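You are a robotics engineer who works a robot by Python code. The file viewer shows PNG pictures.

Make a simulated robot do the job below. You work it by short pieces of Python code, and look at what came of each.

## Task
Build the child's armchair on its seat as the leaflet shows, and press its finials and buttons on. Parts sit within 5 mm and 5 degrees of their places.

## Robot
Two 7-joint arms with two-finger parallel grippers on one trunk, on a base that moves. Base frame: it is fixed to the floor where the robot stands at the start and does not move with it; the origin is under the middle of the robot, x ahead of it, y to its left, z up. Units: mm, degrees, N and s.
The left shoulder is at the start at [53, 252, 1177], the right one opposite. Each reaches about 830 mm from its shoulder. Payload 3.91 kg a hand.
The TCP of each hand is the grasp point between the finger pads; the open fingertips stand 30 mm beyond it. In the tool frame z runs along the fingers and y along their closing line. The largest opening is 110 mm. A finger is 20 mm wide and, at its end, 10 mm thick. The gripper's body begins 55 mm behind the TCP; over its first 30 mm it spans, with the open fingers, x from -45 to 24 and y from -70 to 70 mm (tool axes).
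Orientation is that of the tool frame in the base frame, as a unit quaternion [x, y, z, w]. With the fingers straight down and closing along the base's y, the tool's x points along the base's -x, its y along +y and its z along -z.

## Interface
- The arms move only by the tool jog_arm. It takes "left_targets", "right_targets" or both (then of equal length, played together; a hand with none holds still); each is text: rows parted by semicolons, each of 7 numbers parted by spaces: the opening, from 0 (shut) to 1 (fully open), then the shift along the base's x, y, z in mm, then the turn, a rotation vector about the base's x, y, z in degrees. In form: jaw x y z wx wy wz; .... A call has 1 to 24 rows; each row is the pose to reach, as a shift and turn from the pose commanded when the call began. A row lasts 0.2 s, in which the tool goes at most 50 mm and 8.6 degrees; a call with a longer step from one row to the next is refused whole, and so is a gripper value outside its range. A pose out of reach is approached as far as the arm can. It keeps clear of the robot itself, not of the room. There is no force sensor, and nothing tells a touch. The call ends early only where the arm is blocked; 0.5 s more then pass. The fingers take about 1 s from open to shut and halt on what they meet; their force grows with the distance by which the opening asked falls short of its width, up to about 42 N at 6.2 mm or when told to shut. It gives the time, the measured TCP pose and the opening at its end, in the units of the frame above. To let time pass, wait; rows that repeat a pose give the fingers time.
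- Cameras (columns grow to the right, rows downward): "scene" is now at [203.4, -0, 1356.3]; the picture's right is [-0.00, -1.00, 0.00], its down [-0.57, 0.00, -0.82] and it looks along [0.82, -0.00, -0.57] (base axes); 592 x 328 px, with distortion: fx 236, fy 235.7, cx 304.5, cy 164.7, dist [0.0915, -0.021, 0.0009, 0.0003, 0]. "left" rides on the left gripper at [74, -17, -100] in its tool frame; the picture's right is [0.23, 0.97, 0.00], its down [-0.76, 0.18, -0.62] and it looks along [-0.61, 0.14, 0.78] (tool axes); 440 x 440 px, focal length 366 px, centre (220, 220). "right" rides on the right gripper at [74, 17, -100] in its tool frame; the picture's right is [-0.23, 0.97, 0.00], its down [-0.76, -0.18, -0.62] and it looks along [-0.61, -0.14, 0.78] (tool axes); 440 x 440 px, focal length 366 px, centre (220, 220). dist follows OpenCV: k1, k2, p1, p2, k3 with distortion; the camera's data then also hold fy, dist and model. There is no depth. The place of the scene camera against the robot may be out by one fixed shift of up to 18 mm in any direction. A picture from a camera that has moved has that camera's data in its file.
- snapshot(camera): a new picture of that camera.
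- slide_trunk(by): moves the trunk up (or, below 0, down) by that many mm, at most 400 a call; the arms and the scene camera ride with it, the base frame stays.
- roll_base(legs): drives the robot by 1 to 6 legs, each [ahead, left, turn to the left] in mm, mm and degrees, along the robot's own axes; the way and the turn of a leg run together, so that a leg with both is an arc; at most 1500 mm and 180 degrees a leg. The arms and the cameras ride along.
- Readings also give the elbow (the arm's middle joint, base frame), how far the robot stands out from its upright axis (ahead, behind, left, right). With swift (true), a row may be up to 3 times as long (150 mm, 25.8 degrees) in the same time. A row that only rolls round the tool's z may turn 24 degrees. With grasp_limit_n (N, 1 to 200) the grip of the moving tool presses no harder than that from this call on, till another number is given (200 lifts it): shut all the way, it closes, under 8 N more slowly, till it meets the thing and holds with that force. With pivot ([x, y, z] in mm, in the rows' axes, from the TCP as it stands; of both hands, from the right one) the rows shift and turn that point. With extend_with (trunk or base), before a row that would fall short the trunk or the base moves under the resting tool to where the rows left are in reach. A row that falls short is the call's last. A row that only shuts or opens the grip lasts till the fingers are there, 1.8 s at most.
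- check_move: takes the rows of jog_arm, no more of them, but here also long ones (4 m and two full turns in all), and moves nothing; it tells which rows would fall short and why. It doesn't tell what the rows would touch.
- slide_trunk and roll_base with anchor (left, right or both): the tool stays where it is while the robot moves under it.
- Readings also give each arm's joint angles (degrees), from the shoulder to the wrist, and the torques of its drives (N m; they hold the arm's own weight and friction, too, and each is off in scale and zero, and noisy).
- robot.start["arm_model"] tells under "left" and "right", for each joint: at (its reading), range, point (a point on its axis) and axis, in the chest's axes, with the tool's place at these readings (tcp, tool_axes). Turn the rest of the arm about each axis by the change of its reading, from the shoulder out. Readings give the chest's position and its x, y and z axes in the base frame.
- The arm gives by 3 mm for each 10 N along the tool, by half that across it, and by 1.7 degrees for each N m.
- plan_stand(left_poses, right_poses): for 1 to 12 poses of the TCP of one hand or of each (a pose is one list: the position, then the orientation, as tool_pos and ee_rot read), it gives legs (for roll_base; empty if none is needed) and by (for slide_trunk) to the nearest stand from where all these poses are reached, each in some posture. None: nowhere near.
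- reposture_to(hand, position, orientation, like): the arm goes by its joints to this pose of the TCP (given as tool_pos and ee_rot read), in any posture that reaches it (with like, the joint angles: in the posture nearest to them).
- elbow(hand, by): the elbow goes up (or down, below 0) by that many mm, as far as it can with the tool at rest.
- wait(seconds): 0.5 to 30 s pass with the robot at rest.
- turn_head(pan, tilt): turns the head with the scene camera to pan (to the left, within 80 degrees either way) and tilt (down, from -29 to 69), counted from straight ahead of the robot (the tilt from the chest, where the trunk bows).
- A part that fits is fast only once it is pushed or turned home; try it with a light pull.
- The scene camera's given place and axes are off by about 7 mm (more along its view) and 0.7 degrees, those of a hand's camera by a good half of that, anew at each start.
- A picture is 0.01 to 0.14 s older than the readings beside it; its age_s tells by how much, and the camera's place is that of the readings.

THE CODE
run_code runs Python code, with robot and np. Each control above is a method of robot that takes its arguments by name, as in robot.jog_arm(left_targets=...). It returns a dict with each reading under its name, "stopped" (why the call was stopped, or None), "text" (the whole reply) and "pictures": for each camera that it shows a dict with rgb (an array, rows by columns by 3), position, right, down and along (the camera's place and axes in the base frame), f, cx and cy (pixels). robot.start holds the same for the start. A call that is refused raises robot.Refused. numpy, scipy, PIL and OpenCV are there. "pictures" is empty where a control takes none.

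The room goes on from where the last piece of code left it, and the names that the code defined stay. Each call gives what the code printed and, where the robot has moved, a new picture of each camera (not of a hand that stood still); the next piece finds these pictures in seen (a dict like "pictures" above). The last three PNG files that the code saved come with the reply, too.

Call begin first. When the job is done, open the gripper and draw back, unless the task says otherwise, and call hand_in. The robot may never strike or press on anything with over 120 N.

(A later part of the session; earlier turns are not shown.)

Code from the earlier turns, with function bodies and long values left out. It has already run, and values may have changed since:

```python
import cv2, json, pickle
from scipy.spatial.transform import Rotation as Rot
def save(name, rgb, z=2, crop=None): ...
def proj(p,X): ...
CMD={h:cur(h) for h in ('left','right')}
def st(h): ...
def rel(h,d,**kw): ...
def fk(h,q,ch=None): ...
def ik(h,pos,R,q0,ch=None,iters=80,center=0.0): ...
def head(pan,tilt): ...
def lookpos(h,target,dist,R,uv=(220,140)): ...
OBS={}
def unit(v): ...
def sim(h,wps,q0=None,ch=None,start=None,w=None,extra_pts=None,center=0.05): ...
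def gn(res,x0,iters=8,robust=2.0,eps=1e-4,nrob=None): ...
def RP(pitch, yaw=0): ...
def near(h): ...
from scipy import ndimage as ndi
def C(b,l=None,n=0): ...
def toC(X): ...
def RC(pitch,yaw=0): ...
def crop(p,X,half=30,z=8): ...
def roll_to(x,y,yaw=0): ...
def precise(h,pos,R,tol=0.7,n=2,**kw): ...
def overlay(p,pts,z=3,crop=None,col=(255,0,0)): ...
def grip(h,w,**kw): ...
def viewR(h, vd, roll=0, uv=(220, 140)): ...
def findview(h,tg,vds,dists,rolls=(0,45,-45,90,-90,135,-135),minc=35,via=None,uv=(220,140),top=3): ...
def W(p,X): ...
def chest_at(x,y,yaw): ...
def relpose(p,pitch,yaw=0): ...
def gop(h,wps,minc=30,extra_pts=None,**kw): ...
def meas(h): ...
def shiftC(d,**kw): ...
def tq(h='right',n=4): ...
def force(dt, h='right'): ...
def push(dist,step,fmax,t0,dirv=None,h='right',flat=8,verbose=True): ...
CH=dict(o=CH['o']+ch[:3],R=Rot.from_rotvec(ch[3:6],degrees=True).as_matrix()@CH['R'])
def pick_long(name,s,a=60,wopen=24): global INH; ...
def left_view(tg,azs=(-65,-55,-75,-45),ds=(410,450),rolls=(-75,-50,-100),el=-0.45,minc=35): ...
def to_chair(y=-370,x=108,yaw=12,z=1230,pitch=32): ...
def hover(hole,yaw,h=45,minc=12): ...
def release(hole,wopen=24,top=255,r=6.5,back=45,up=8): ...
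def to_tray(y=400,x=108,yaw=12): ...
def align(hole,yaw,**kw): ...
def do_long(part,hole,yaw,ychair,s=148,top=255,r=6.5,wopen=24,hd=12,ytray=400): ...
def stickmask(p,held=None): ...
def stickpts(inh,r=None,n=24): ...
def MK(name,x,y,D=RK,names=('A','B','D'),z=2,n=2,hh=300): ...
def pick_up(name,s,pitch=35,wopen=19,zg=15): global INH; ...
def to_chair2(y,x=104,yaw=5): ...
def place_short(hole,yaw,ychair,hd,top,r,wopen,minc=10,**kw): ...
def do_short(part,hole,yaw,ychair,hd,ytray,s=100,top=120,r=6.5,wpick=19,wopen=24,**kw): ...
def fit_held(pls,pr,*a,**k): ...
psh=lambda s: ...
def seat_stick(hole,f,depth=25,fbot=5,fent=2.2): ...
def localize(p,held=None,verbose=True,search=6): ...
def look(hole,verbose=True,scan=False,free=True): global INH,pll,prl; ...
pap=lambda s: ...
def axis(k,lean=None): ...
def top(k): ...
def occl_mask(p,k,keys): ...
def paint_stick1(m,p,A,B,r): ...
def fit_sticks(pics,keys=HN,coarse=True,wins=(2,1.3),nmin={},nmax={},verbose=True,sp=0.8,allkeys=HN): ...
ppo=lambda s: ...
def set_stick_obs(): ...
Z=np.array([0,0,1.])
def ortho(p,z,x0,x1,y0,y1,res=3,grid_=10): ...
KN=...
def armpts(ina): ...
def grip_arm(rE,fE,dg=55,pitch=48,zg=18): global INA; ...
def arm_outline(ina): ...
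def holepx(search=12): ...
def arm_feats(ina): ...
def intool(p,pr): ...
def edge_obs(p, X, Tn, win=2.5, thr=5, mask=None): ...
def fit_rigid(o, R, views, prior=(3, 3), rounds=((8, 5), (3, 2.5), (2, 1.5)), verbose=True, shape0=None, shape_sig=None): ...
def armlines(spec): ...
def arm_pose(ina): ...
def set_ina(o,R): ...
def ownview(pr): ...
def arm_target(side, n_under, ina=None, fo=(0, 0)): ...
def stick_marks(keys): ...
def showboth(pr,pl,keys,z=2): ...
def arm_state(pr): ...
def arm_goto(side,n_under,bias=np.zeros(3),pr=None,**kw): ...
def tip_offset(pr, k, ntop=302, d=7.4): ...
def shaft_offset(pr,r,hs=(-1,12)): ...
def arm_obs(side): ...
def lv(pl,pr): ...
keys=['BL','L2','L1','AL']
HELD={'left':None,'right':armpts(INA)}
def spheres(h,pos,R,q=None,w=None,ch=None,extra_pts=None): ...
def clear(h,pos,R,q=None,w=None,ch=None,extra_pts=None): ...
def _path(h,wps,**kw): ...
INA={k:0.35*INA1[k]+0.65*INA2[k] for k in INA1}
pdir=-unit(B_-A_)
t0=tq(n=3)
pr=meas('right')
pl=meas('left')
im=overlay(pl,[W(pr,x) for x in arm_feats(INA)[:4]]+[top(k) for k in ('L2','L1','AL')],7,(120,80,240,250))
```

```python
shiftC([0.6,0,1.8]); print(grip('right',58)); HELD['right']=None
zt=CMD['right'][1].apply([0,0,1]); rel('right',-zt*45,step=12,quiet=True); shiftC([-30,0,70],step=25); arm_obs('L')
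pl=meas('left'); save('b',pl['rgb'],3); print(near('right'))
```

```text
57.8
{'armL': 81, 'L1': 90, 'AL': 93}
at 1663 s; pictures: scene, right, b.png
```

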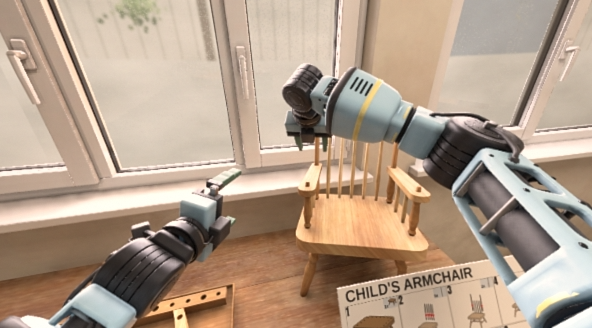

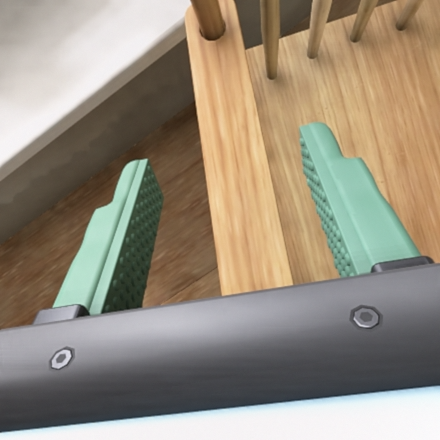

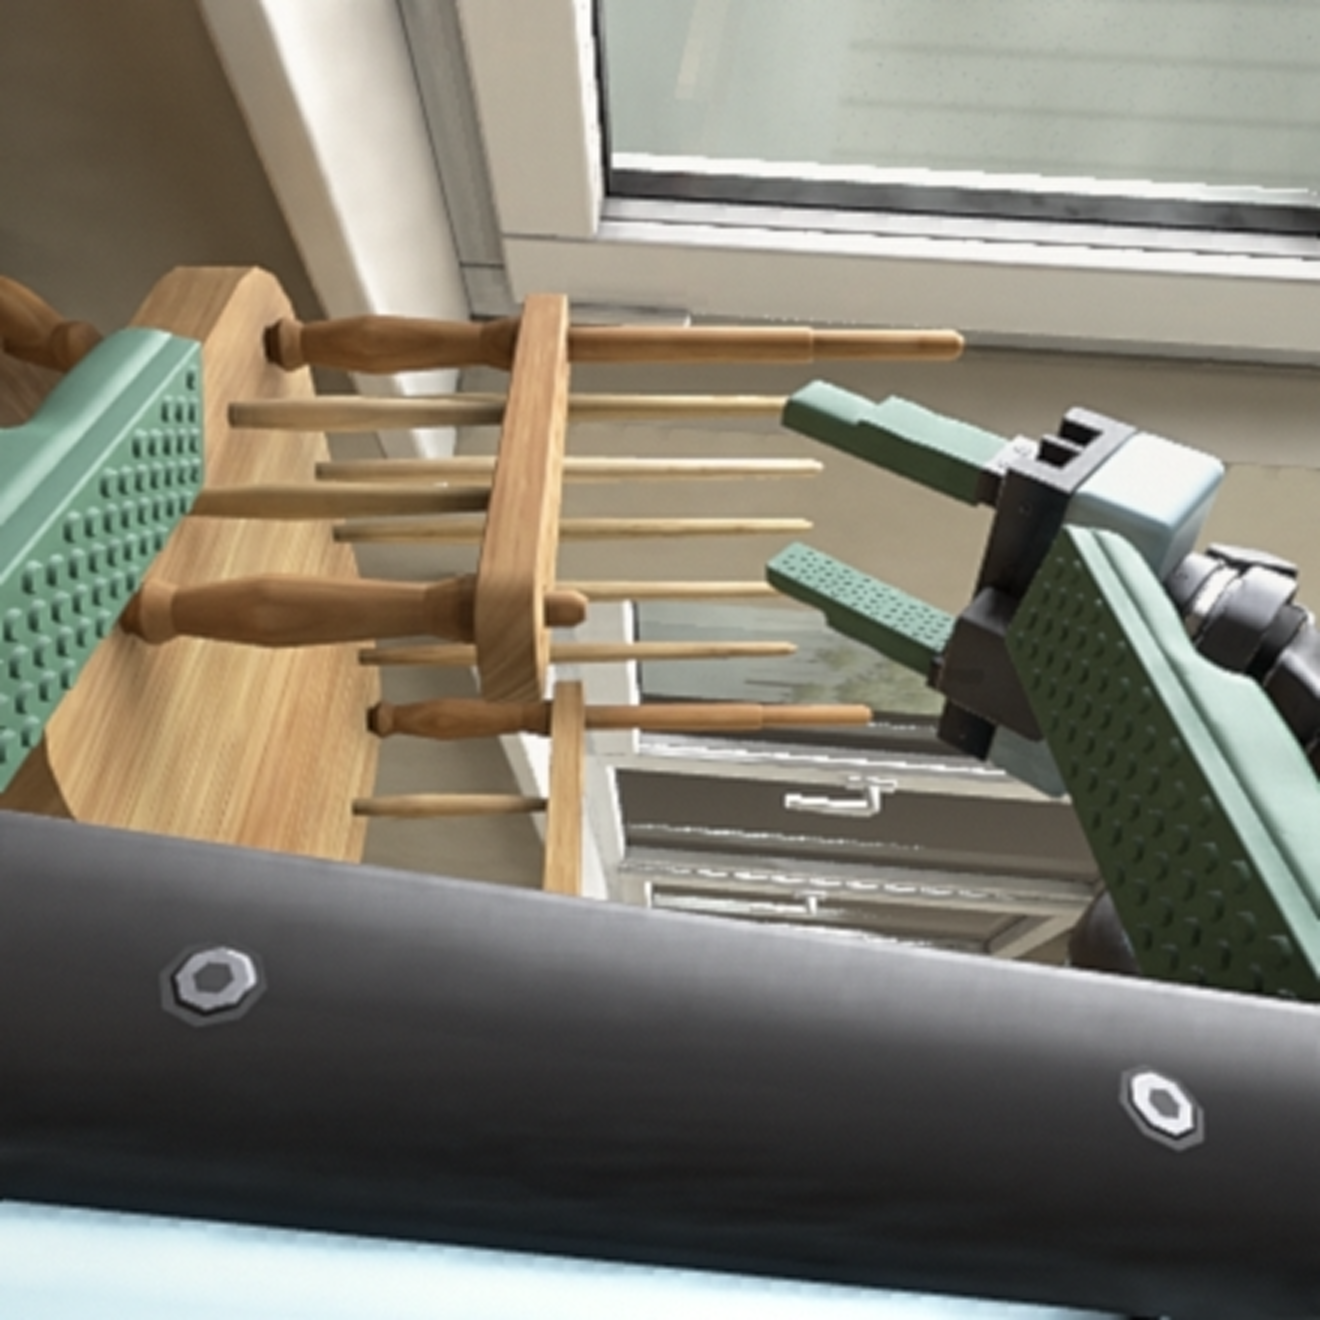

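```python
print(gop('left',[(CMD['left'][0]+[-80,110,20],CMD['left'][1]),relpose([450,290,1170],45)],minc=40))
ok=gop('right',[(CMD['right'][0]+[-100,40,30],CMD['right'][1]),relpose([490,-250,1230],45)],minc=30); print(ok)
if ok:
    roll_to(100,380,3); head(-15,50); st('right')
print(KN)
```

```text
True
True
base [101.0, 373.4, 2.7] None []
right pos [ 602.2  150.8 1228.3] cmd [ 602.2  150.6 1228.2] angerr [-0.21 -0.   -0.09] w 57.8 q [123.6, 57.1, -75.2, 124.9, 70.5, -90.2, -114.0]
{'fin1': array([458.72, 246.15, 782.  ]), 'but1': array([460.83, 147.21, 778.  ]), 'fin2': array([678.89, -15.91, 782.  ]), 'but2': array([831.31,  76.95, 775.  ])}
at 1677 s; pictures: scene, right, left
```

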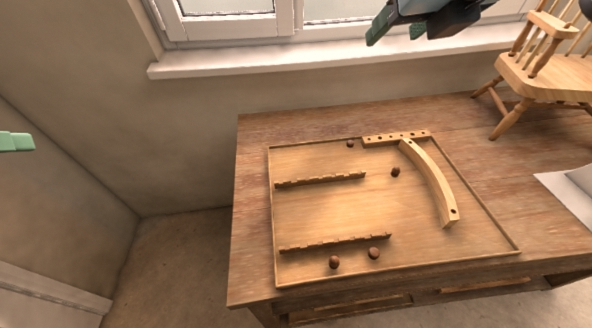

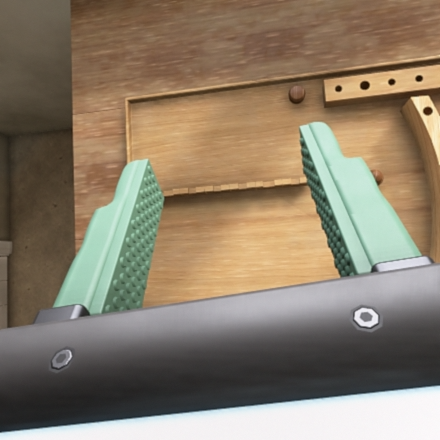

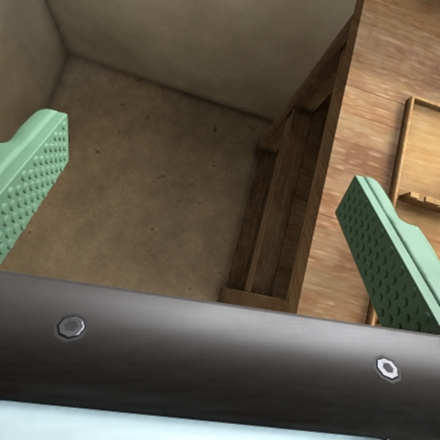

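```python
tg=np.array([460,195,780.])
for h,azs in (('left',(-60,-40,-20,-90)),('right',(20,40,60))):
    vds=[[np.cos(np.radians(a)),np.sin(np.radians(a)),e] for a in azs for e in (-0.35,-0.55)]
    print(h); o=findview(h,tg,vds,[230],rolls=(-120,-90,-60,0,60,90,120),minc=20,top=5)
    if h=='left': oL=o
    else: oR=o
```

```text
left
right
at 1677 s; pictures: none, as the robot has not moved
```

```python
for h,az,ro in (('left',-60,-90),('left',-90,-120),('left',-90,180),('right',60,90),('right',90,150)):
    R=viewR(h,[np.cos(np.radians(az)),np.sin(np.radians(az)),-0.5],ro); T=lookpos(h,tg,250,R); c=clear(h,T,R)
    print(h,az,ro,T,sorted(c.items(),key=lambda a:a[1])[:2],sim(h,[(T,R)]))
for h,azs in (('left',(-60,-90,-30)),('right',(30,60,90))):
    vds=[[np.cos(np.radians(a)),np.sin(np.radians(a)),e] for a in azs for e in (-0.6,-0.9)]
    print(h); o=findview(h,tg,vds,[260],rolls=(-150,-120,-90,-60,0,60,90,120,150,180),minc=20,top=5)
    if h=='left': oL=o
    else: oR=o
```

```text
left -60 -90 [383.34 279.98 842.22] [('tray', 17), ('table', 19)] {'err': 52.4, 'margin': 0, 'q': array([ 45.,  11., -96., 116., -30., -78., -34.]), 'near': {'tray': 17, 'table': 19, 'fin1': 73, 'but1': 128}}
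left -90 -120 [442.1  301.92 852.24] [('tray', 22), ('table', 28)] {'err': 0.0, 'margin': 2, 'q': array([ 62.,  22., -86., 116.,  23., -53., -44.]), 'near': {'tray': 22, 'table': 28, 'fin1': 62, 'but1': 133}}
left -90 180 [465.6  298.74 858.59] [('tray', 61), ('table', 67)] {'err': 0.0, 'margin': 6, 'q': array([ 75.,  17., -85., 100.,  73., -55., -18.]), 'near': {'tray': 61, 'table': 67, 'fin1': 68, 'but1': 138}}
right 60 90 [384.32 110.96 841.7 ] [('tray', 29), ('table', 35)] {'err': 93.2, 'margin': 0, 'q': array([ 43.,  83., -98., 136., -62., -43.,   9.]), 'near': {'tray': 29, 'table': 35, 'but1': 67, 'fin1': 117}}
right 90 150 [453.19  92.21 857.37] [('tray', 53), ('table', 59)] {'err': 0.0, 'margin': 10, 'q': array([ 69.,  83., -86., 121., 102., -34., -94.]), 'near': {'tray': 53, 'table': 59, 'crest0': 60, 'but1': 62}}
left
[420. 298. 866.] (array([ 0.5 , -0.87, -0.6 ]), 260, 150) {'err': 0.0, 'margin': 6, 'q': array([ 67.,  21., -84., 115.,  51., -53.,  48.]), 'near': {'tray': 45, 'table': 51, 'fin1': 58, 'but1': 144}}
[484. 310. 857.] (array([ 0. , -1. , -0.6]), 260, 120) {'err': 0.0, 'margin': 6, 'q': array([ 71.,  15., -78.,  81., 107., -63.,   2.]), 'near': {'tray': 23, 'table': 29, 'fin1': 63, 'but1': 151}}
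[477. 304. 866.] (array([ 0. , -1. , -0.6]), 260, 150) {'err': 0.0, 'margin': 6, 'q': array([ 77.,  15., -84.,  90.,  94., -60.,  -7.]), 'near': {'tray': 45, 'table': 51, 'fin1': 69, 'but1': 151}}
[466. 301. 871.] (array([ 0. , -1. , -0.6]), 260, 180) {'err': 0.0, 'margin': 6, 'q': array([ 79.,  16., -86., 101.,  73., -59., -14.]), 'near': {'tray': 73, 'fin1': 76, 'table': 79, 'but1': 146}}
[484. 293. 878.] (array([ 0. , -1. , -0.9]), 260, 120) {'err': 0.0, 'margin': 6, 'q': array([ 79.,  11., -83.,  82., 104., -66.,  17.]), 'near': {'tray': 47, 'table': 53, 'fin1': 64, 'but1': 144}}
right
[477.  87. 865.] (array([ 0. ,  1. , -0.6]), 260, -150) {'err': 0.0, 'margin': 19, 'q': array([ 75.,  70., -83., 101., 120., -68., -50.]), 'near': {'tray': 58, 'table': 64, 'but1': 67, 'crest0': 82}}
[477. 105. 884.] (array([ 0. ,  1. , -0.9]), 260, -150) {'err': 0.0, 'margin': 18, 'q': array([ 84.,  68., -87., 108., 109., -70., -33.]), 'near': {'but1': 74, 'tray': 77, 'table': 83, 'crest0': 128}}
[483.  81. 856.] (array([ 0. ,  1. , -0.6]), 260, -120) {'err': 0.0, 'margin': 17, 'q': array([ 71.,  64., -80.,  87., 131., -78., -34.]), 'near': {'tray': 43, 'table': 49, 'crest0': 56, 'but1': 60}}
[466.  90. 870.] (array([ 0. ,  1. , -0.6]), 260, 180) {'err': 0.0, 'margin': 16, 'q': array([ 75.,  77., -84., 114., 106., -55., -66.]), 'near': {'but1': 73, 'tray': 74, 'table': 80, 'crest0': 82}}
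[483.  98. 876.] (array([ 0. ,  1. , -0.9]), 260, -120) {'err': 0.0, 'margin': 16, 'q': array([ 79.,  65., -85.,  96., 123., -76., -19.]), 'near': {'tray': 64, 'but1': 67, 'table': 70, 'crest0': 90}}
at 1677 s; pictures: none, as the robot has not moved
```

```python
vds=[[np.cos(np.radians(a)),np.sin(np.radians(a)),-0.36] for a in (-100,-80,-70)]
o=findview('left',np.array([460,200,780.]),vds,[230,250],rolls=(180,-160,160),minc=18,top=5,uv=(220,120))
_,T,R,_,_=o[0]
ok=gop('left',[(T+[0,30,120],R),(T,R)],minc=16,step=30); print(ok)
pk1=meas('left')
save('a',np.hstack([crop(pk1,KN['fin1'],50,8),crop(pk1,KN['but1'],33,12)[:800][:792].repeat(1,0) if False else cv2.resize(crop(pk1,KN['but1'],33,12),(800,800))]),1)
```

```text
[493. 290. 841.] (array([-0.17, -0.98, -0.36]), 230, 160) {'err': 0.0, 'margin': 7, 'q': array([ 70.,  12., -78.,  79., 100., -60., -41.]), 'near': {'tray': 29, 'table': 35, 'fin1': 56, 'but1': 126}}
[496. 308. 848.] (array([-0.17, -0.98, -0.36]), 250, 160) {'err': 0.0, 'margin': 7, 'q': array([ 71.,  15., -78.,  81., 101., -61., -41.]), 'near': {'tray': 36, 'table': 42, 'fin1': 71, 'but1': 145}}
[483. 290. 845.] (array([-0.17, -0.98, -0.36]), 230, 180) {'err': 0.0, 'margin': 6, 'q': array([ 70.,  15., -80.,  89.,  88., -53., -47.]), 'near': {'tray': 51, 'fin1': 53, 'table': 57, 'but1': 124}}
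[473. 292. 846.] (array([-0.17, -0.98, -0.36]), 230, -160) {'err': 0.0, 'margin': 6, 'q': array([ 68.,  19., -81.,  98.,  74., -48., -53.]), 'near': {'tray': 40, 'table': 46, 'fin1': 51, 'but1': 123}}
[486. 309. 852.] (array([-0.17, -0.98, -0.36]), 250, 180) {'err': 0.0, 'margin': 6, 'q': array([ 71.,  18., -79.,  91.,  90., -54., -47.]), 'near': {'tray': 58, 'table': 64, 'fin1': 68, 'but1': 143}}
True
at 1682 s; pictures: scene, left, a.png
```

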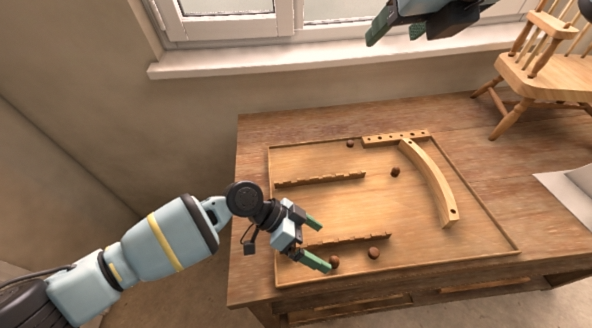

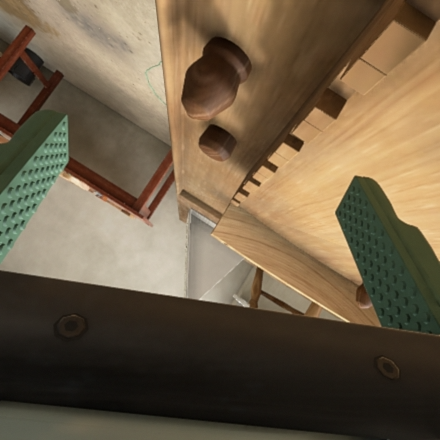

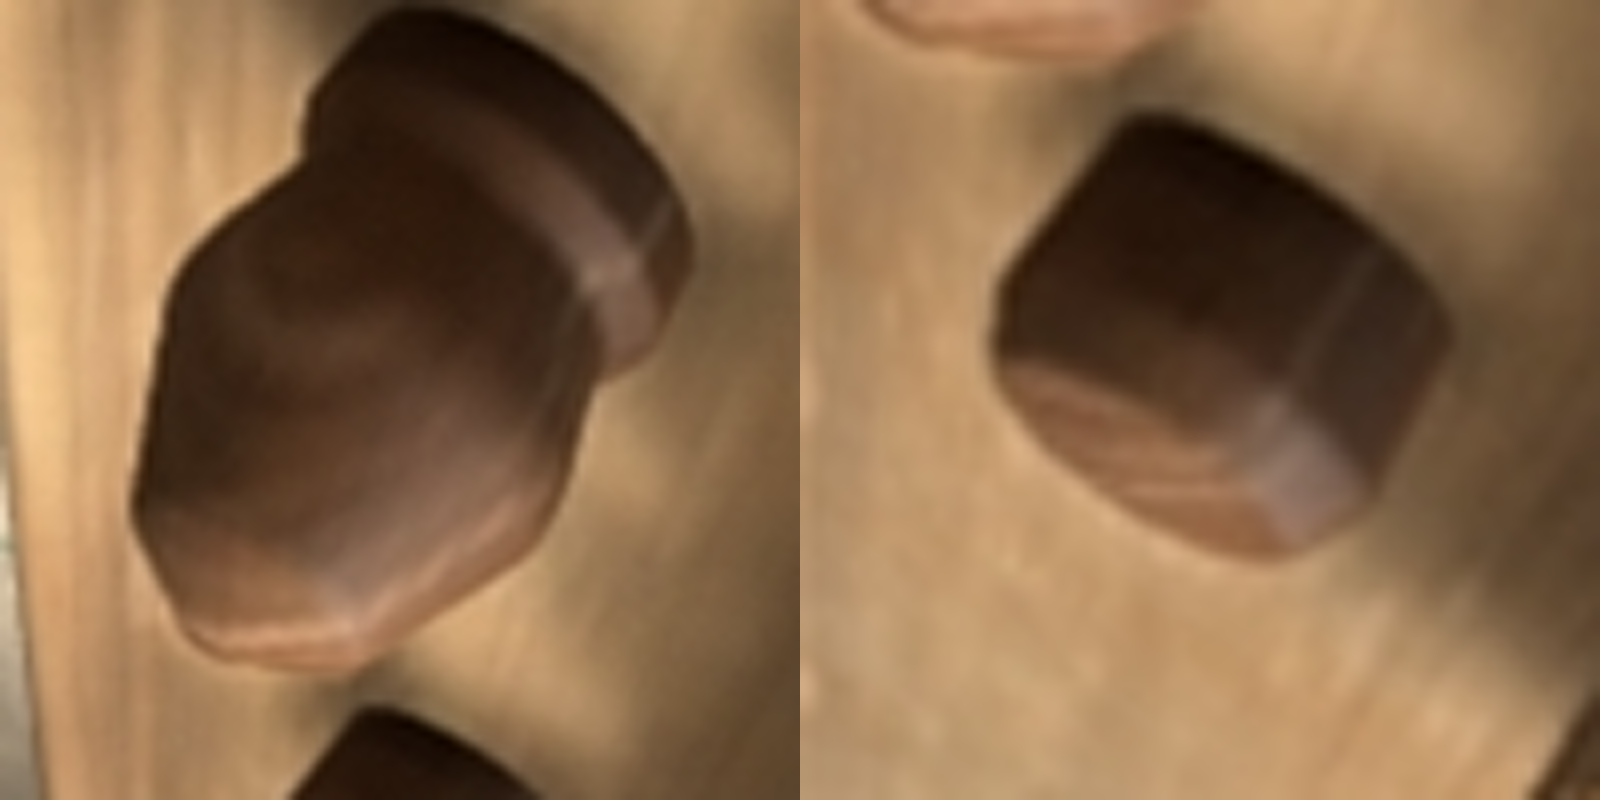

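```python
tg=np.array([460,197,780.])
o=findview('left',tg,[[0.3,-0.5,-1],[0.5,-0.3,-1],[0.6,-0.6,-1]],[230],rolls=(180,-150,150,120,90),minc=18,top=2,uv=(220,120),via=[(CMD['left'][0]+[0,0,50],CMD['left'][1])])
ok=gop('left',[(CMD['left'][0]+[0,0,50],CMD['left'][1]),(o[0][1],o[0][2])],minc=16,step=30); print(ok); pk2=meas('left')
ok=gop('left',[(CMD['left'][0]+[0,60,120],CMD['left'][1]),relpose([450,290,1170],45)],minc=25); print(ok)
o=findview('right',tg,[[0.0,0.5,-1],[0.1,1,-1],[0.3,0.7,-1]],[230],rolls=(180,-150,150,-120,-90),minc=18,top=2,uv=(220,120))
ok=gop('right',[(o[0][1]+[0,0,100],o[0][2]),(o[0][1],o[0][2])],minc=16,step=35); print(ok); pk3=meas('right')
save('a',np.hstack([overlay(q,[KN['fin1'],KN['but1']],2) for q in (pk2,pk3)]),1)
```

```text
[454. 265. 871.] (array([ 0.3, -0.5, -1. ]), 230, 90) {'err': 0.0, 'margin': 35, 'q': array([ 62.,  12., -73., 102.,  60., -62.,  99.]), 'near': {'fin1': 38, 'tray': 45, 'table': 51, 'but1': 112}}
[436. 263. 869.] (array([ 0.6, -0.6, -1. ]), 230, 120) {'err': 0.0, 'margin': 34, 'q': array([ 58.,  11., -74., 109.,  43., -67.,  88.]), 'near': {'fin1': 37, 'tray': 42, 'table': 48, 'but1': 109}}
True
REFUSED {'err': 125.8, 'margin': 0, 'q': array([  69.,   -4.,   10.,  140.,   -6., -115.,  165.]), 'near': {'fin1': 64, 'tray': 70, 'table': 76, 'but1': 138}}
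False
[475. 134. 872.] (array([ 0.1,  1. , -1. ]), 230, -150) {'err': 0.0, 'margin': 18, 'q': array([ 80.,  67., -86., 112., 103., -63., -22.]), 'near': {'other': 44, 'but1': 53, 'tray': 65, 'table': 71}}
[481. 169. 886.] (array([ 0. ,  0.5, -1. ]), 230, -150) {'err': 0.0, 'margin': 17, 'q': array([ 93.,  54., -95., 114.,  93., -77.,  -2.]), 'near': {'other': 18, 'but1': 70, 'tray': 83, 'fin1': 84}}
True
at 1692 s; pictures: scene, right, left, a.png
```

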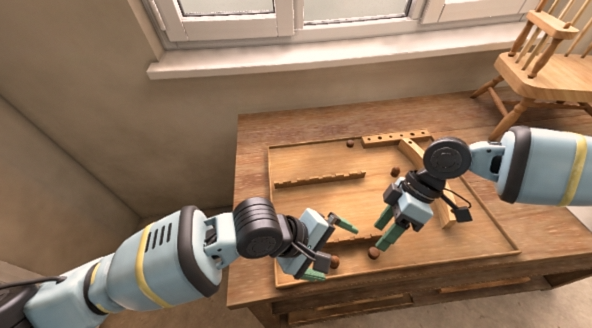

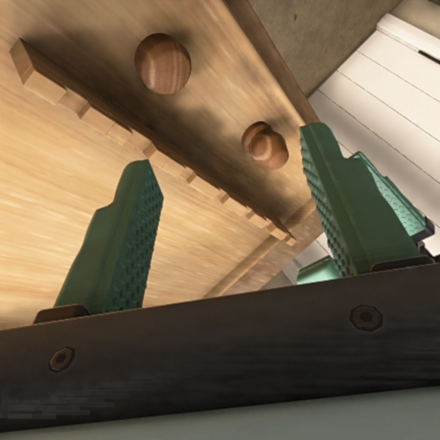

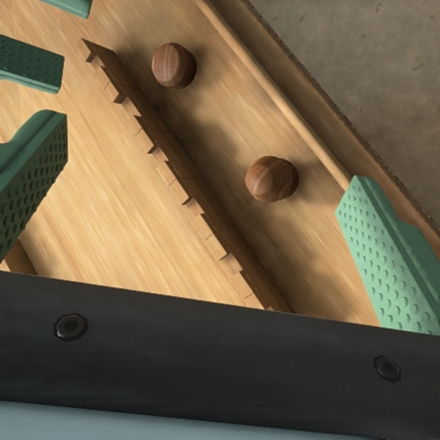

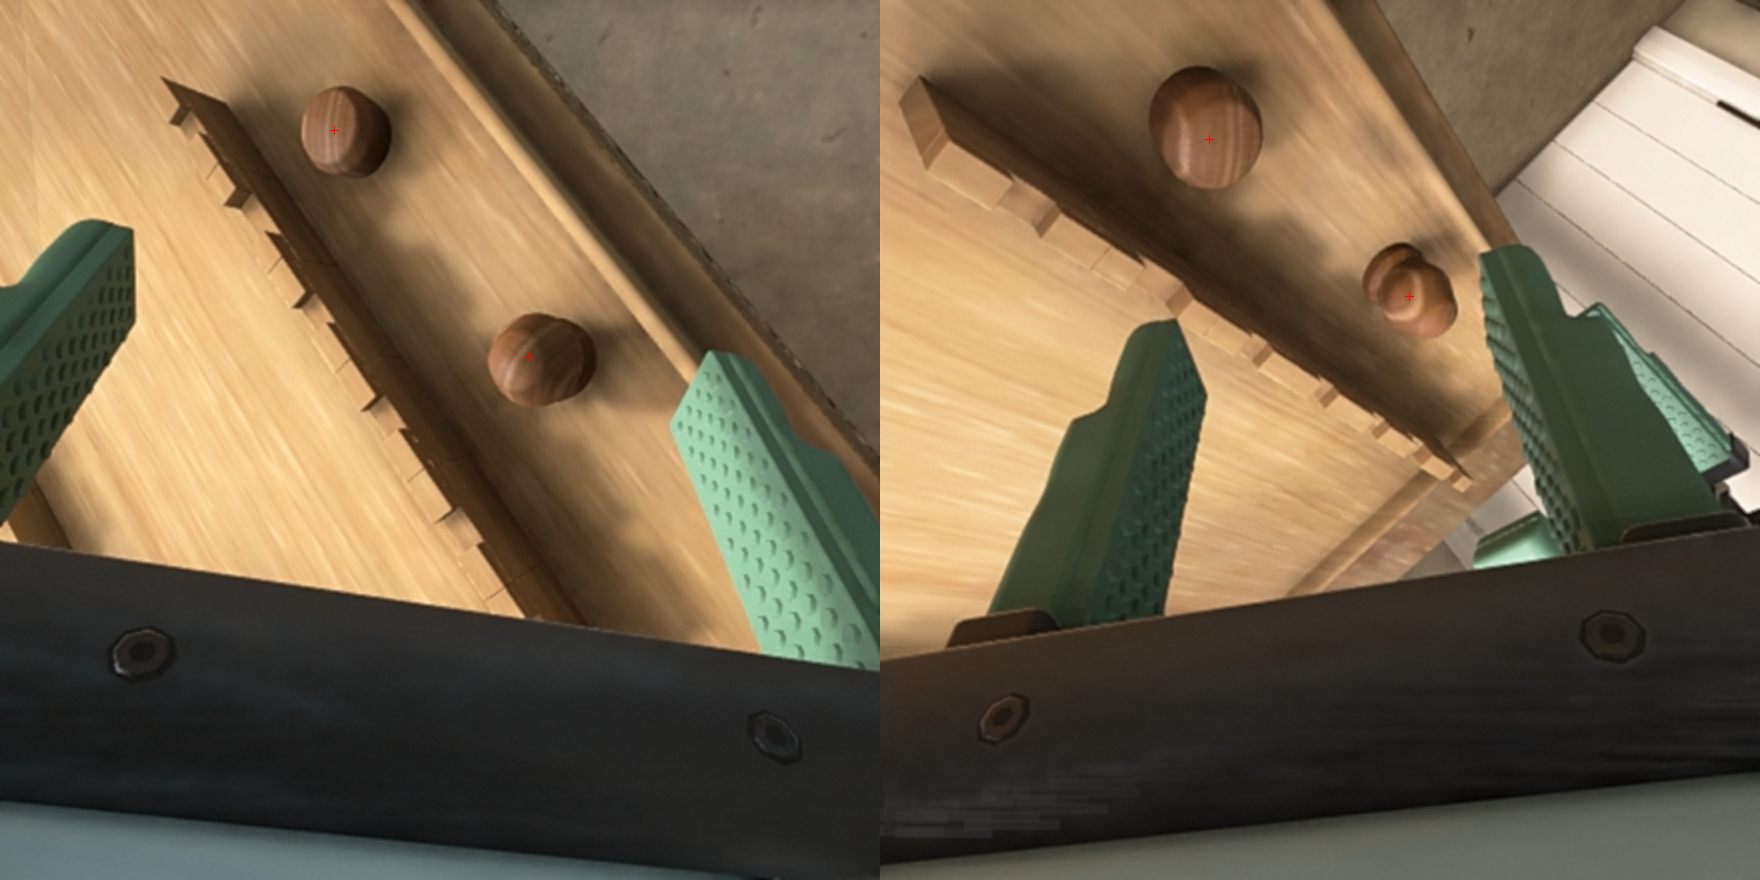

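```python
print(gop('right',[(CMD['right'][0]+[0,-20,130],CMD['right'][1])],minc=25))
Rv=viewR('left',[-0.17,-0.98,-0.36],160,(220,120))
print(gop('left',[(CMD['left'][0]+[10,50,110],CMD['left'][1]),(CMD['left'][0]+[30,100,130],Rv),relpose([450,290,1170],45)],minc=25)); st('left')
def lathe_contour(p,o,ax,prof,step=2.0):
    # silhouette of a turned body: points (px) and outward normals
    u=unit(np.cross(ax,[0.3,0.9,0.1]));v=np.cross(ax,u);th=np.linspace(0,2*np.pi,72,endpoint=False); ring=np.cos(th)[:,None]*u+np.sin(th)[:,None]*v
    P=[proj(p,o+ax*h+r*ring) for h,r in prof]; lo=np.floor(np.min(P,(0,1)))-3; hi=np.ceil(np.max(P,(0,1)))+3; z=8
    im=np.zeros((int((hi[1]-lo[1])*z),int((hi[0]-lo[0])*z)),np.uint8)
    for a,b in zip(P[:-1],P[1:]): cv2.fillConvexPoly(im,cv2.convexHull(np.round((np.r_[a,b]-lo)*z).astype(np.int32)),255)
    c=max(cv2.findContours(im,cv2.RETR_EXTERNAL,cv2.CHAIN_APPROX_NONE)[0],key=len)[:,0].astype(float)
    c=ndi.gaussian_filter1d(c,4,axis=0,mode='wrap'); t=np.roll(c,-4,0)-np.roll(c,4,0); t/=np.linalg.norm(t,axis=1)[:,None]; N=np.c_[t[:,1],-t[:,0]]
    if ((c-c.mean(0))*N).sum()<0: N=-N
    k=int(step*z); return c[::k]/z+lo,N[::k]
def lathe_edges(p,o,ax,prof,win,thr=4,mask=None):
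    uv,N=lathe_contour(p,o,ax,prof); ts=np.arange(-win,win+.01,0.25); im=p['rgb'].astype(np.float32); Tn=np.c_[-N[:,1],N[:,0]]; pr=0
    for a in (-0.7,0,0.7):
        Q=uv[:,None]+Tn[:,None]*a+N[:,None]*ts[None,:,None]
        pr=pr+np.stack([ndi.map_coordinates(im[...,c],[Q[...,1],Q[...,0]],order=1,mode='nearest') for c in range(3)],-1)/3
    g=np.linalg.norm(ndi.gaussian_filter1d(pr,1.5,axis=1,order=1,mode='nearest'),axis=2)/0.25
    i=g.argmax(1); mk=p['mask'] if mask is None else mask
    ok=(i>0)&(i<len(ts)-1)&(g.max(1)>thr)&(ndi.map_coordinates(mk,[Q[...,1],Q[...,0]],order=0).min(1)>0)&((uv>3)&(uv<436)).all(1)
    i=np.clip(i,1,len(ts)-2); k=np.arange(len(i)); den=g[k,i-1]-2*g[k,i]+g[k,i+1]
    t=ts[i]+0.25*0.5*(g[k,i-1]-g[k,i+1])/np.where(np.abs(den)<1e-6,-1e-6,den)
    return (uv+N*t[:,None])[ok]
def lathe_res(p,uv,o,ax,prof):
    # signed distance (px) of the pixels' rays from the body's silhouette
    D=np.outer((uv[:,0]-p['cx'])/p['f'],p['right'])+np.outer((uv[:,1]-p['cy'])/p['f'],p['down'])+p['along']; D/=np.linalg.norm(D,axis=1)[:,None]
    prof=np.array(prof); t=np.linspace(0,1,7)[:,None]; hr=np.concatenate([a+(b-a)*t for a,b in zip(prof[:-1],prof[1:])])
    u=unit(np.cross(ax,[0.3,0.9,0.1]));v=np.cross(ax,u)
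    # support-function form: in the plane across each ray
    c0=o-p['position']; e1=np.cross(D,ax); s=np.linalg.norm(e1,axis=1); e1/=s[:,None]+1e-12; e2=np.cross(e1,D); cs=np.abs(D@ax)
    cx=(e1@c0)[:,None]+0*hr[:,0]; cy=(e2@c0)[:,None]+(e2@ax)[:,None]*hr[:,0]
    ph=np.linspace(0,2*np.pi,120,endpoint=False); cph,sph=np.cos(ph),np.sin(ph)
    out=np.full(len(uv),1e9)
    for j in range(len(prof)-1):
        sup=[]
        for h,r in prof[j:j+2]:
            sup.append((e1@c0)[:,None]*cph+((e2@c0)+(e2@ax)*h)[:,None]*sph+r*np.sqrt(cph**2+(cs[:,None]*sph)**2))
        out=np.minimum(out,(-np.maximum(*sup)).max(1))
    return out*p['f']/np.linalg.norm(c0+ax*prof[-1,0]/2)
def lathe_draw(p,o,ax,prof,half=45,z=8,pts=None):
    c=proj(p,o+ax*prof[-1][0]/2); im=crop(p,c,half,z); x0=np.round(c)-half
    for u in lathe_contour(p,o,ax,prof,1.5)[0]: cv2.circle(im,tuple(np.round((u-x0+0.5)*z-0.5).astype(int)),1,(255,0,0),-1)
    if pts is not None:
        for u in pts: cv2.circle(im,tuple(np.round((u-x0+0.5)*z-0.5).astype(int)),1,(0,255,255),-1)
    return im
def lathe_fit(pics,o,ax,pf,s0,ssig,osig=(5,5,0.5),asig=1e-3,sp=0.4,wins=(6,3,1.5),verbose=True):
    o=np.array(o,float); o0=o.copy(); s=np.array(s0,float); ax0=ax=unit(ax); n=len(pics); off=np.zeros((n,3)); sps=np.broadcast_to(np.array(sp,float),(n,))
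    u=unit(np.cross(ax,[0.3,0.9,0.1]));v=np.cross(ax,u); tl=np.zeros(2)
    for win in wins:
        E=[lathe_edges(dict(p,position=p['position']+off[j]),o,ax,pf(s),win) for j,p in enumerate(pics)]
        def res(x):
            of=off+x[5:5+3*n].reshape(n,3); ss=s+x[5+3*n:]; tt=tl+x[3:5]; a=unit(ax0+np.radians(tt[0])*u+np.radians(tt[1])*v)
            r=[lathe_res(dict(p,position=p['position']+of[j]),E[j],o+x[:3],a,pf(ss))/0.4 for j,p in enumerate(pics) if len(E[j])]; res.n=sum(map(len,r))
            return np.concatenate(r+[(o+x[:3]-o0)/osig,tt/asig,(of/sps[:,None]).ravel(),(ss-s0)/ssig])
        x0=np.zeros(5+3*n+len(s)); res(x0); g=gn(res,x0,iters=7,robust=1.0,nrob=res.n,eps=0.01)
        o=o+g.x[:3]; tl=tl+g.x[3:5]; ax=unit(ax0+np.radians(tl[0])*u+np.radians(tl[1])*v); off=off+g.x[5:5+3*n].reshape(n,3); s=s+g.x[5+3*n:]
    if verbose: print('o',o,'ax',ax,'shape',s,'n',[len(e) for e in E],'mad',np.median(np.abs(g.r[:res.n])).round(2),'sd',g.sd[:5],'off',off.round(1).tolist())
    return o,ax,s,[dict(p,position=p['position']+off[j]) for j,p in enumerate(pics)],E
pfB=lambda s:[(0,s[0]),(s[1],s[0]),(s[2],s[3])]
pfF=lambda s:[(0,s[0]),(s[1],s[0]),(s[2],s[3]),(s[4],s[5]),(s[6],s[7]),(s[8],s[9])]
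oB,_,sB,cb,EB=lathe_fit([pk1,pk2,pk3],[460.8,147.2,766],Z,pfB,[12,13,18,9],np.array([2,3,3,2]))
oF,_,sF,cf,EF=lathe_fit([pk1,pk2,pk3],[458.7,246.2,766],Z,pfF,[12,6,10,9,19,12,29,8,33,5],np.array([1,2,2,2,3,1,3,2,3,2]))
save('a',np.vstack([np.hstack([lathe_draw(c,oB,Z,pfB(sB),40,7,e) for c,e in zip(cb,EB)]),np.hstack([lathe_draw(c,oF,Z,pfF(sF),56,5,e) for c,e in zip(cf,EF)])]),1)
```

```text
True
True
left pos [ 536.3  684.5 1169.7] cmd [ 536.69  684.49 1170.  ] angerr [ 0.32 -0.17 -0.49] w 109.9 q [106.0, 69.6, -63.6, 137.2, 65.3, -88.1, -116.2]
o [459.66 148.08 766.51] ax [0. 0. 1.] shape [12.81 12.61 16.46 10.5 ] n [50, 65, 81] mad 0.41 sd [0.24 0.31 0.28 0.   0.  ] off [[0.2, 0.1, -0.4], [-0.1, -0.1, -0.0], [-0.1, -0.0, 0.1]]
o [457.52 248.69 766.31] ax [ 0. -0.  1.] shape [12.01  4.96  8.21 10.46 17.73 12.97 30.5   7.97 34.51  2.26] n [106, 72, 66] mad 0.35 sd [0.24 0.28 0.28 0.   0.  ] off [[0.2, -0.1, -0.6], [-0.1, -0.1, 0.1], [-0.0, 0.1, 0.4]]
at 1701 s; pictures: scene, right, left, a.png
```

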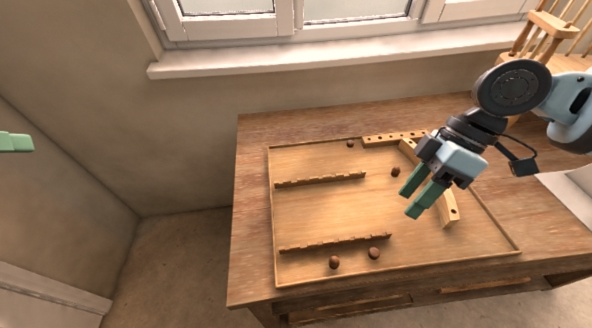

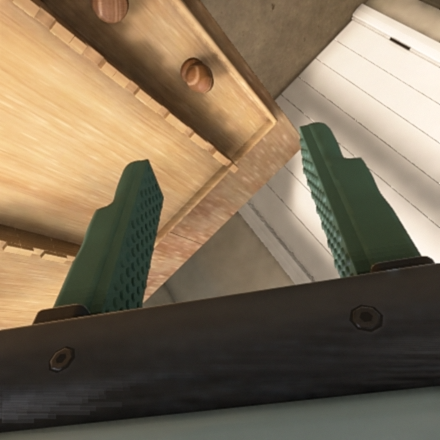

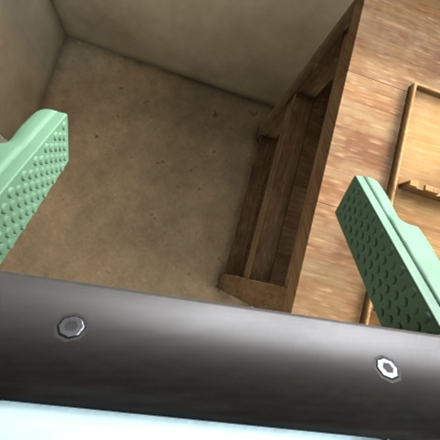

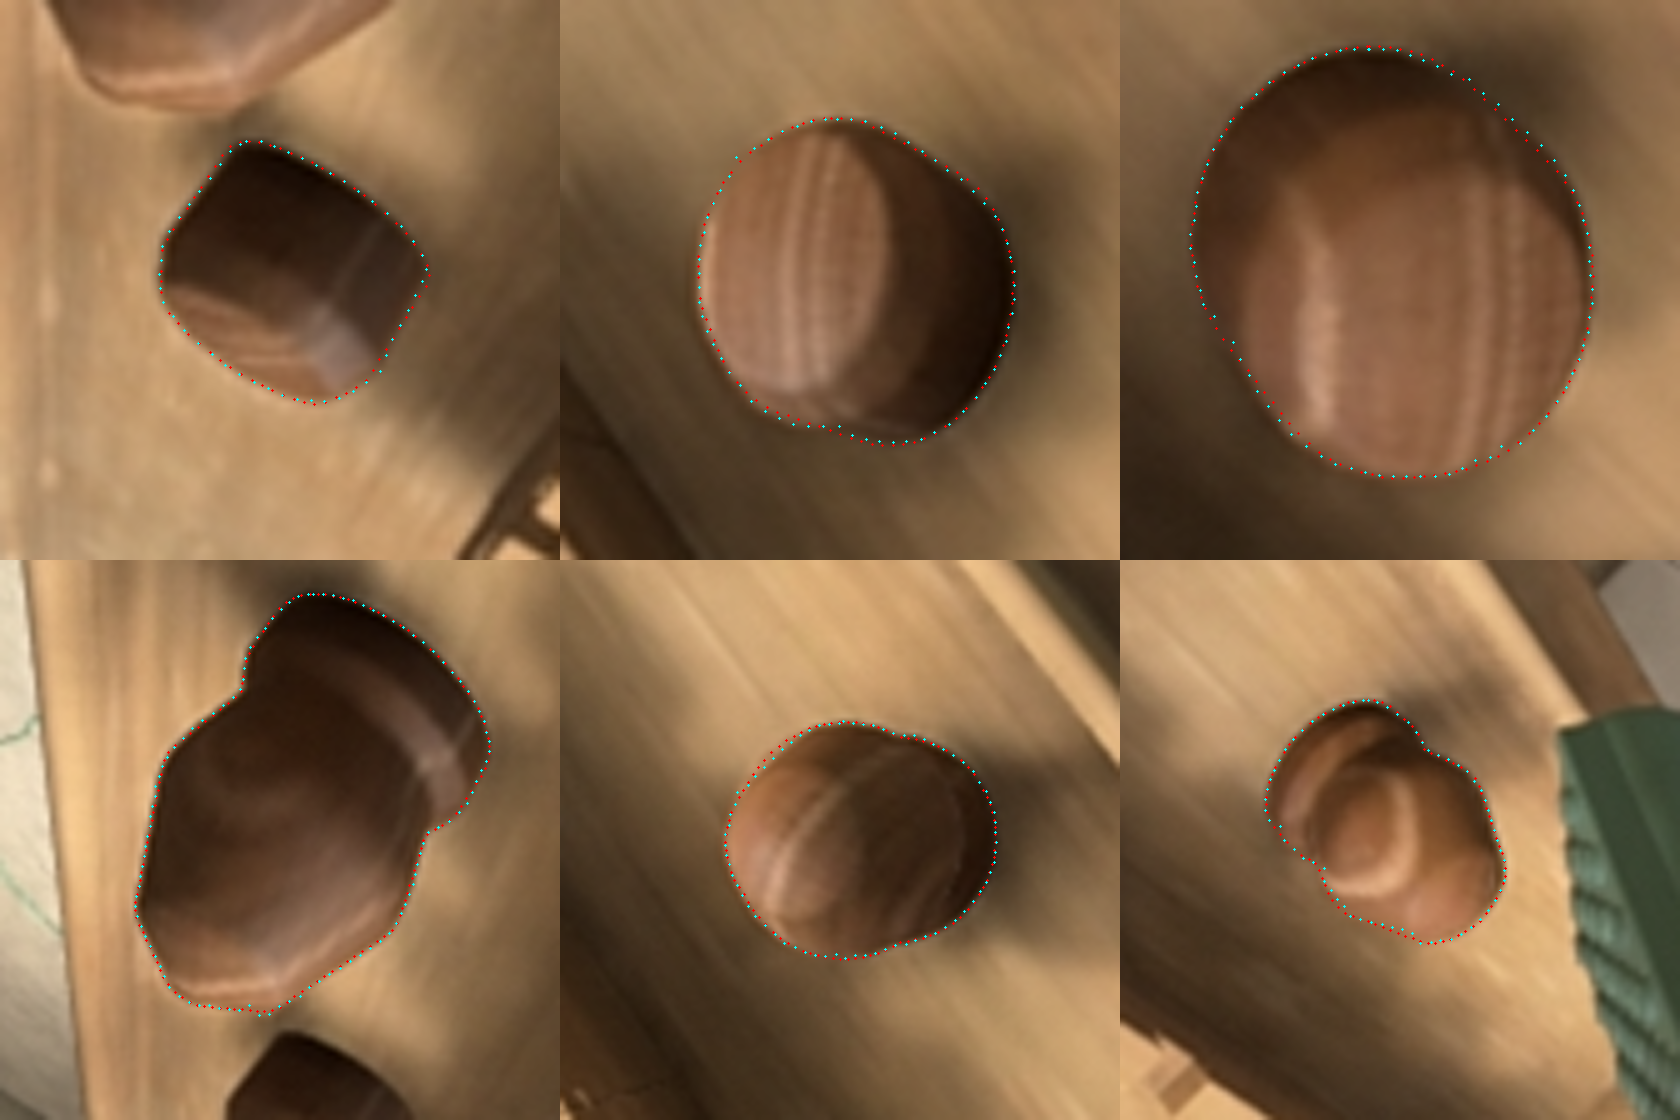

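```python
KN['but1']=oB.copy(); KN['fin1']=oF.copy(); PB=pfB(sB); PF=pfF(sF)
qn=np.array([128,61,-76,132,67,-89,-111.])
def reach(T,R,stands,pre=None,w=26,show=True,q0=qn,carryp=(490,-250,1240),cp=55):
    out=[]
    for (x,y,yw) in stands:
        ch=chest_at(x,y,yw); Rz=Rot.from_euler('z',yw,degrees=True); start=(np.array([x,y,0])+Rz.apply(carryp),RP(cp,yw))
        qs,_,_=ik('right',*start,q0,ch,center=0.05)
        o=sim('right',(pre or [])+[(T,R)],q0=qs,ch=ch,start=start,w=w); o['elb']=np.round(fk('right',o['q'],ch)[2][3]); out.append(((x,y,yw),o))
    out.sort(key=lambda a:(a[1]['err']>1,-a[1]['margin']))
    if show:
        for a in out[:show if show is not True else 2]: print('  ',a)
    return out
for k in ('AL','AR'):
  for pitch in (55,65,75):
    for yw in (0,25):
        R=RC(pitch,yw); T=C(k,155)-R.apply([0,0,22]); print(k,pitch,yw,np.round(T))
        ys=(-150,-250,-350) if k=='AL' else (-400,-500,-600)
        reach(T,R,[(100,y,a) for y in ys for a in (0,20)],show=1)
```

```text
AL 55 0 [ 809. -435. 1132.]
   ((100, -150, 0), {'err': 0.0, 'margin': 21, 'q': array([ 124.,   28.,  -89.,   60.,   72.,  -83., -126.]), 'near': {'AL': 11, 'armL': 18, 'ALv': 36, 'L1': 60}, 'elb': array([ 453., -532., 1241.])})
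AL 55 25 [ 808. -440. 1132.]
   ((100, -250, 0), {'err': 0.0, 'margin': 22, 'q': array([ 122.,   25.,  -85.,   63.,   78.,  -77., -143.]), 'near': {'AL': 11, 'armL': 18, 'ALv': 36, 'L1': 54}, 'elb': array([ 461., -616., 1233.])})
AL 65 0 [ 812. -436. 1133.]
   ((100, -150, 0), {'err': 0.0, 'margin': 20, 'q': array([ 125.,   21.,  -89.,   42.,   81.,  -88., -137.]), 'near': {'AL': 12, 'armL': 19, 'ALv': 37, 'L1': 59}, 'elb': array([ 465., -493., 1249.])})
AL 65 25 [ 811. -440. 1133.]
   ((100, -350, 0), {'err': 0.0, 'margin': 21, 'q': array([ 124.,    2.,  -85.,   34.,   84.,  -84., -150.]), 'near': {'AL': 12, 'armL': 19, 'ALv': 37, 'L1': 53}, 'elb': array([ 478., -584., 1248.])})
AL 75 0 [ 815. -437. 1134.]
   ((100, -350, 20), {'err': 0.0, 'margin': 17, 'q': array([ 128.,   33.,  -92.,   58.,   89.,  -98., -113.]), 'near': {'AL': 12, 'armL': 20, 'ALv': 38, 'L1': 58}, 'elb': array([ 556., -619., 1257.])})
AL 75 25 [ 815. -440. 1134.]
   ((100, -350, 20), {'err': 0.0, 'margin': 20, 'q': array([ 126.,   37.,  -88.,   62.,   90.,  -95., -137.]), 'near': {'AL': 12, 'armL': 20, 'ALv': 38, 'L1': 52}, 'elb': array([ 554., -641., 1246.])})
AR 55 0 [ 700. -692. 1132.]
   ((100, -400, 0), {'err': 0.0, 'margin': 20, 'q': array([ 126.,   46.,  -89.,   94.,   73.,  -90., -110.]), 'near': {'AR': 11, 'armR': 18, 'ARv': 36, 'R1': 59}, 'elb': array([ 397., -871., 1238.])})
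AR 55 25 [ 700. -698. 1131.]
   ((100, -400, 0), {'err': 0.0, 'margin': 22, 'q': array([ 122.,   52.,  -83.,   96.,   79.,  -80., -137.]), 'near': {'AR': 11, 'armR': 18, 'ARv': 36, 'R1': 55}, 'elb': array([ 376., -896., 1220.])})
AR 65 0 [ 704. -694. 1133.]
   ((100, -400, 0), {'err': 0.0, 'margin': 20, 'q': array([ 127.,   42.,  -90.,   85.,   83.,  -93., -116.]), 'near': {'AR': 12, 'armR': 19, 'ARv': 37, 'R1': 58}, 'elb': array([ 410., -852., 1246.])})
AR 65 25 [ 703. -698. 1133.]
   ((100, -400, 0), {'err': 0.0, 'margin': 21, 'q': array([ 124.,   47.,  -84.,   86.,   87.,  -88., -143.]), 'near': {'AR': 12, 'armR': 19, 'ARv': 37, 'R1': 54}, 'elb': array([ 395., -875., 1231.])})
AR 75 0 [ 707. -695. 1134.]
   ((100, -600, 0), {'err': 0.0, 'margin': 19, 'q': array([ 128.,   14.,  -92.,   65.,   95.,  -96., -107.]), 'near': {'AR': 12, 'armR': 20, 'ARv': 38, 'R1': 57}, 'elb': array([ 470., -903., 1266.])})
AR 75 25 [ 707. -698. 1134.]
   ((100, -400, 0), {'err': 0.0, 'margin': 20, 'q': array([ 125.,   41.,  -86.,   74.,   94.,  -95., -148.]), 'near': {'AR': 12, 'armR': 20, 'ARv': 38, 'R1': 53}, 'elb': array([ 415., -848., 1239.])})
at 1701 s; pictures: none, as the robot has not moved
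```

```python
def knob_pose(o,pitch,yaw,zt=3.3,xo=0.7):
    R=RP(pitch,yaw); f=np.array([np.cos(np.radians(yaw)),np.sin(np.radians(yaw)),0]); return o+f*xo+[0,0,zt]-R.apply([0,0,30]),R
def knob_seen(p,o,pf,s,wins=(6,3,1.5)):
    o2,_,_,c,E=lathe_fit([p],o,Z,pf,s,np.full(len(s),0.02),osig=(5,5,0.02),sp=0.01,wins=wins); return o2,E[0]
OBS_but1=OBS.pop('but1')
T,R=knob_pose(KN['but1'],80,0); grip('right',46)
wps=[(T+[0,0,150],R),(T+[0,0,45],R)]; print(sim('right',wps+[(T,R)]))
if gop('right',wps,minc=20):
    p=precise('right',T+[0,0,45],R); o2,E=knob_seen(p,KN['but1'],pfB,sB); save('a',lathe_draw(p,o2,Z,PB,45,8,E),1); st('right')
```

```text
{'err': 0.0, 'margin': 3, 'q': array([ 76.,  57., -97., 127.,  43., -72., -99.]), 'near': {'tray': 5, 'table': 11, 'fin1': 50, 'crest0': 141}}
o [459.15 147.76 766.51] ax [0. 0. 1.] shape [12.8  12.61 16.46 10.5 ] n [79] mad 0.9 sd [0.05 0.05 0.02 0.   0.  ] off [[-0.0, 0.0, 0.0]]
right pos [455.2 147.3 844.4] cmd [455.22 147.82 843.44] angerr [-0.19 -0.25 -0.16] w 45.8 q [81.3, 59.7, -96.0, 132.0, 48.6, -76.4, -98.5]
at 1708 s; pictures: scene, right, a.png
```

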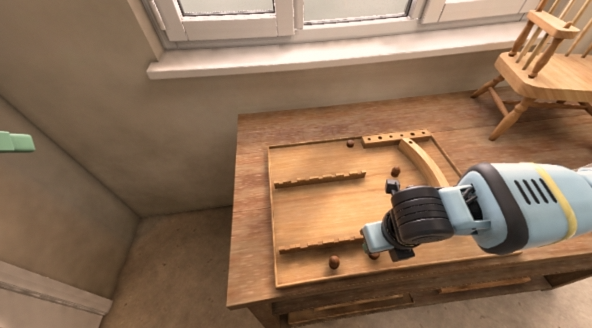

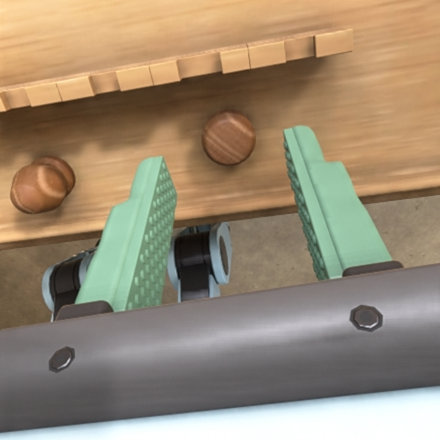

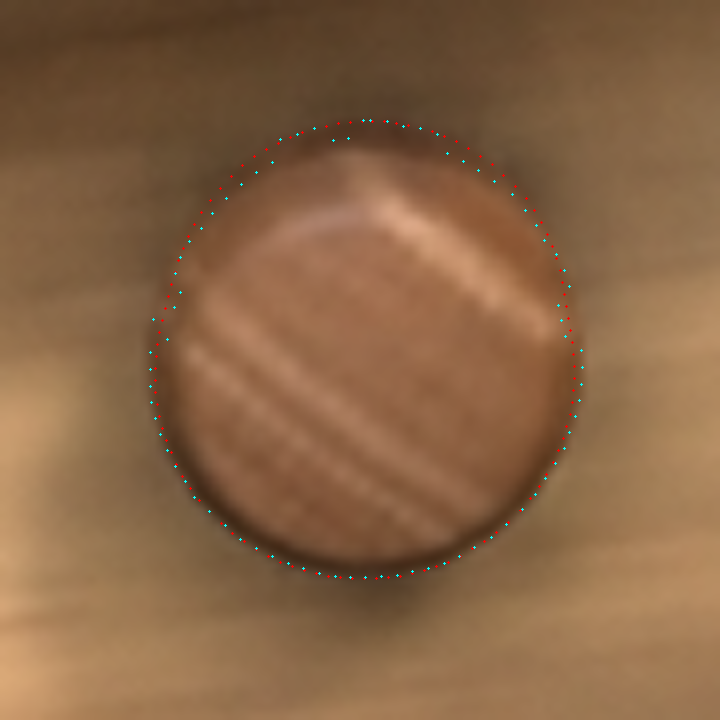

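```python
def pick_knob(o,PFk,pf,s,pitch,yaw,zt,xo=0.7,hov=45):
    global INK
    T,R=knob_pose(o,pitch,yaw,zt,xo); p=meas('right'); t0=tq(n=2)
    rel('right',T+[0,0,8]-p['Tm'],step=10,quiet=True); p=meas('right')
    e=T+[0,0,8]-p['Tm']; print('err',e); rel('right',e*0.7+[0,0,-8],step=4,quiet=True); p=meas('right'); print('F',force(tq(n=2)-t0),'T err',p['Tm']-T)
    w=grip('right',0); pg=meas('right'); print('width',w)
    INK=dict(o=pg['R'].inv().apply(o-pg['Tm']),a=pg['R'].inv().apply(Z)); INK['o'][1]=0.3
    rel('right',[0,0,10],step=4,quiet=True); rel('right',[0,0,50],step=15,quiet=True); p2=meas('right'); print('width',p2['w'],INK)
    save('a',np.hstack([lathe_draw(q,W(q,INK['o']),q['R'].apply(INK['a']),PFk,60,6) for q in (pg,p2)]),1)
pick_knob((o2+oB)/2,PB,pfB,sB,80,0,3.3)
```

```text
err [-0.42  0.16 -0.14]
F [ 0.5   0.18 -0.79] T err [-0.47 -0.11  0.06]
width 24.8
width 24.8 {'o': array([-0.86,  0.3 , 33.56]), 'a': array([ 0.17, -0.  , -0.99])}
at 1718 s; pictures: scene, right, a.png
```

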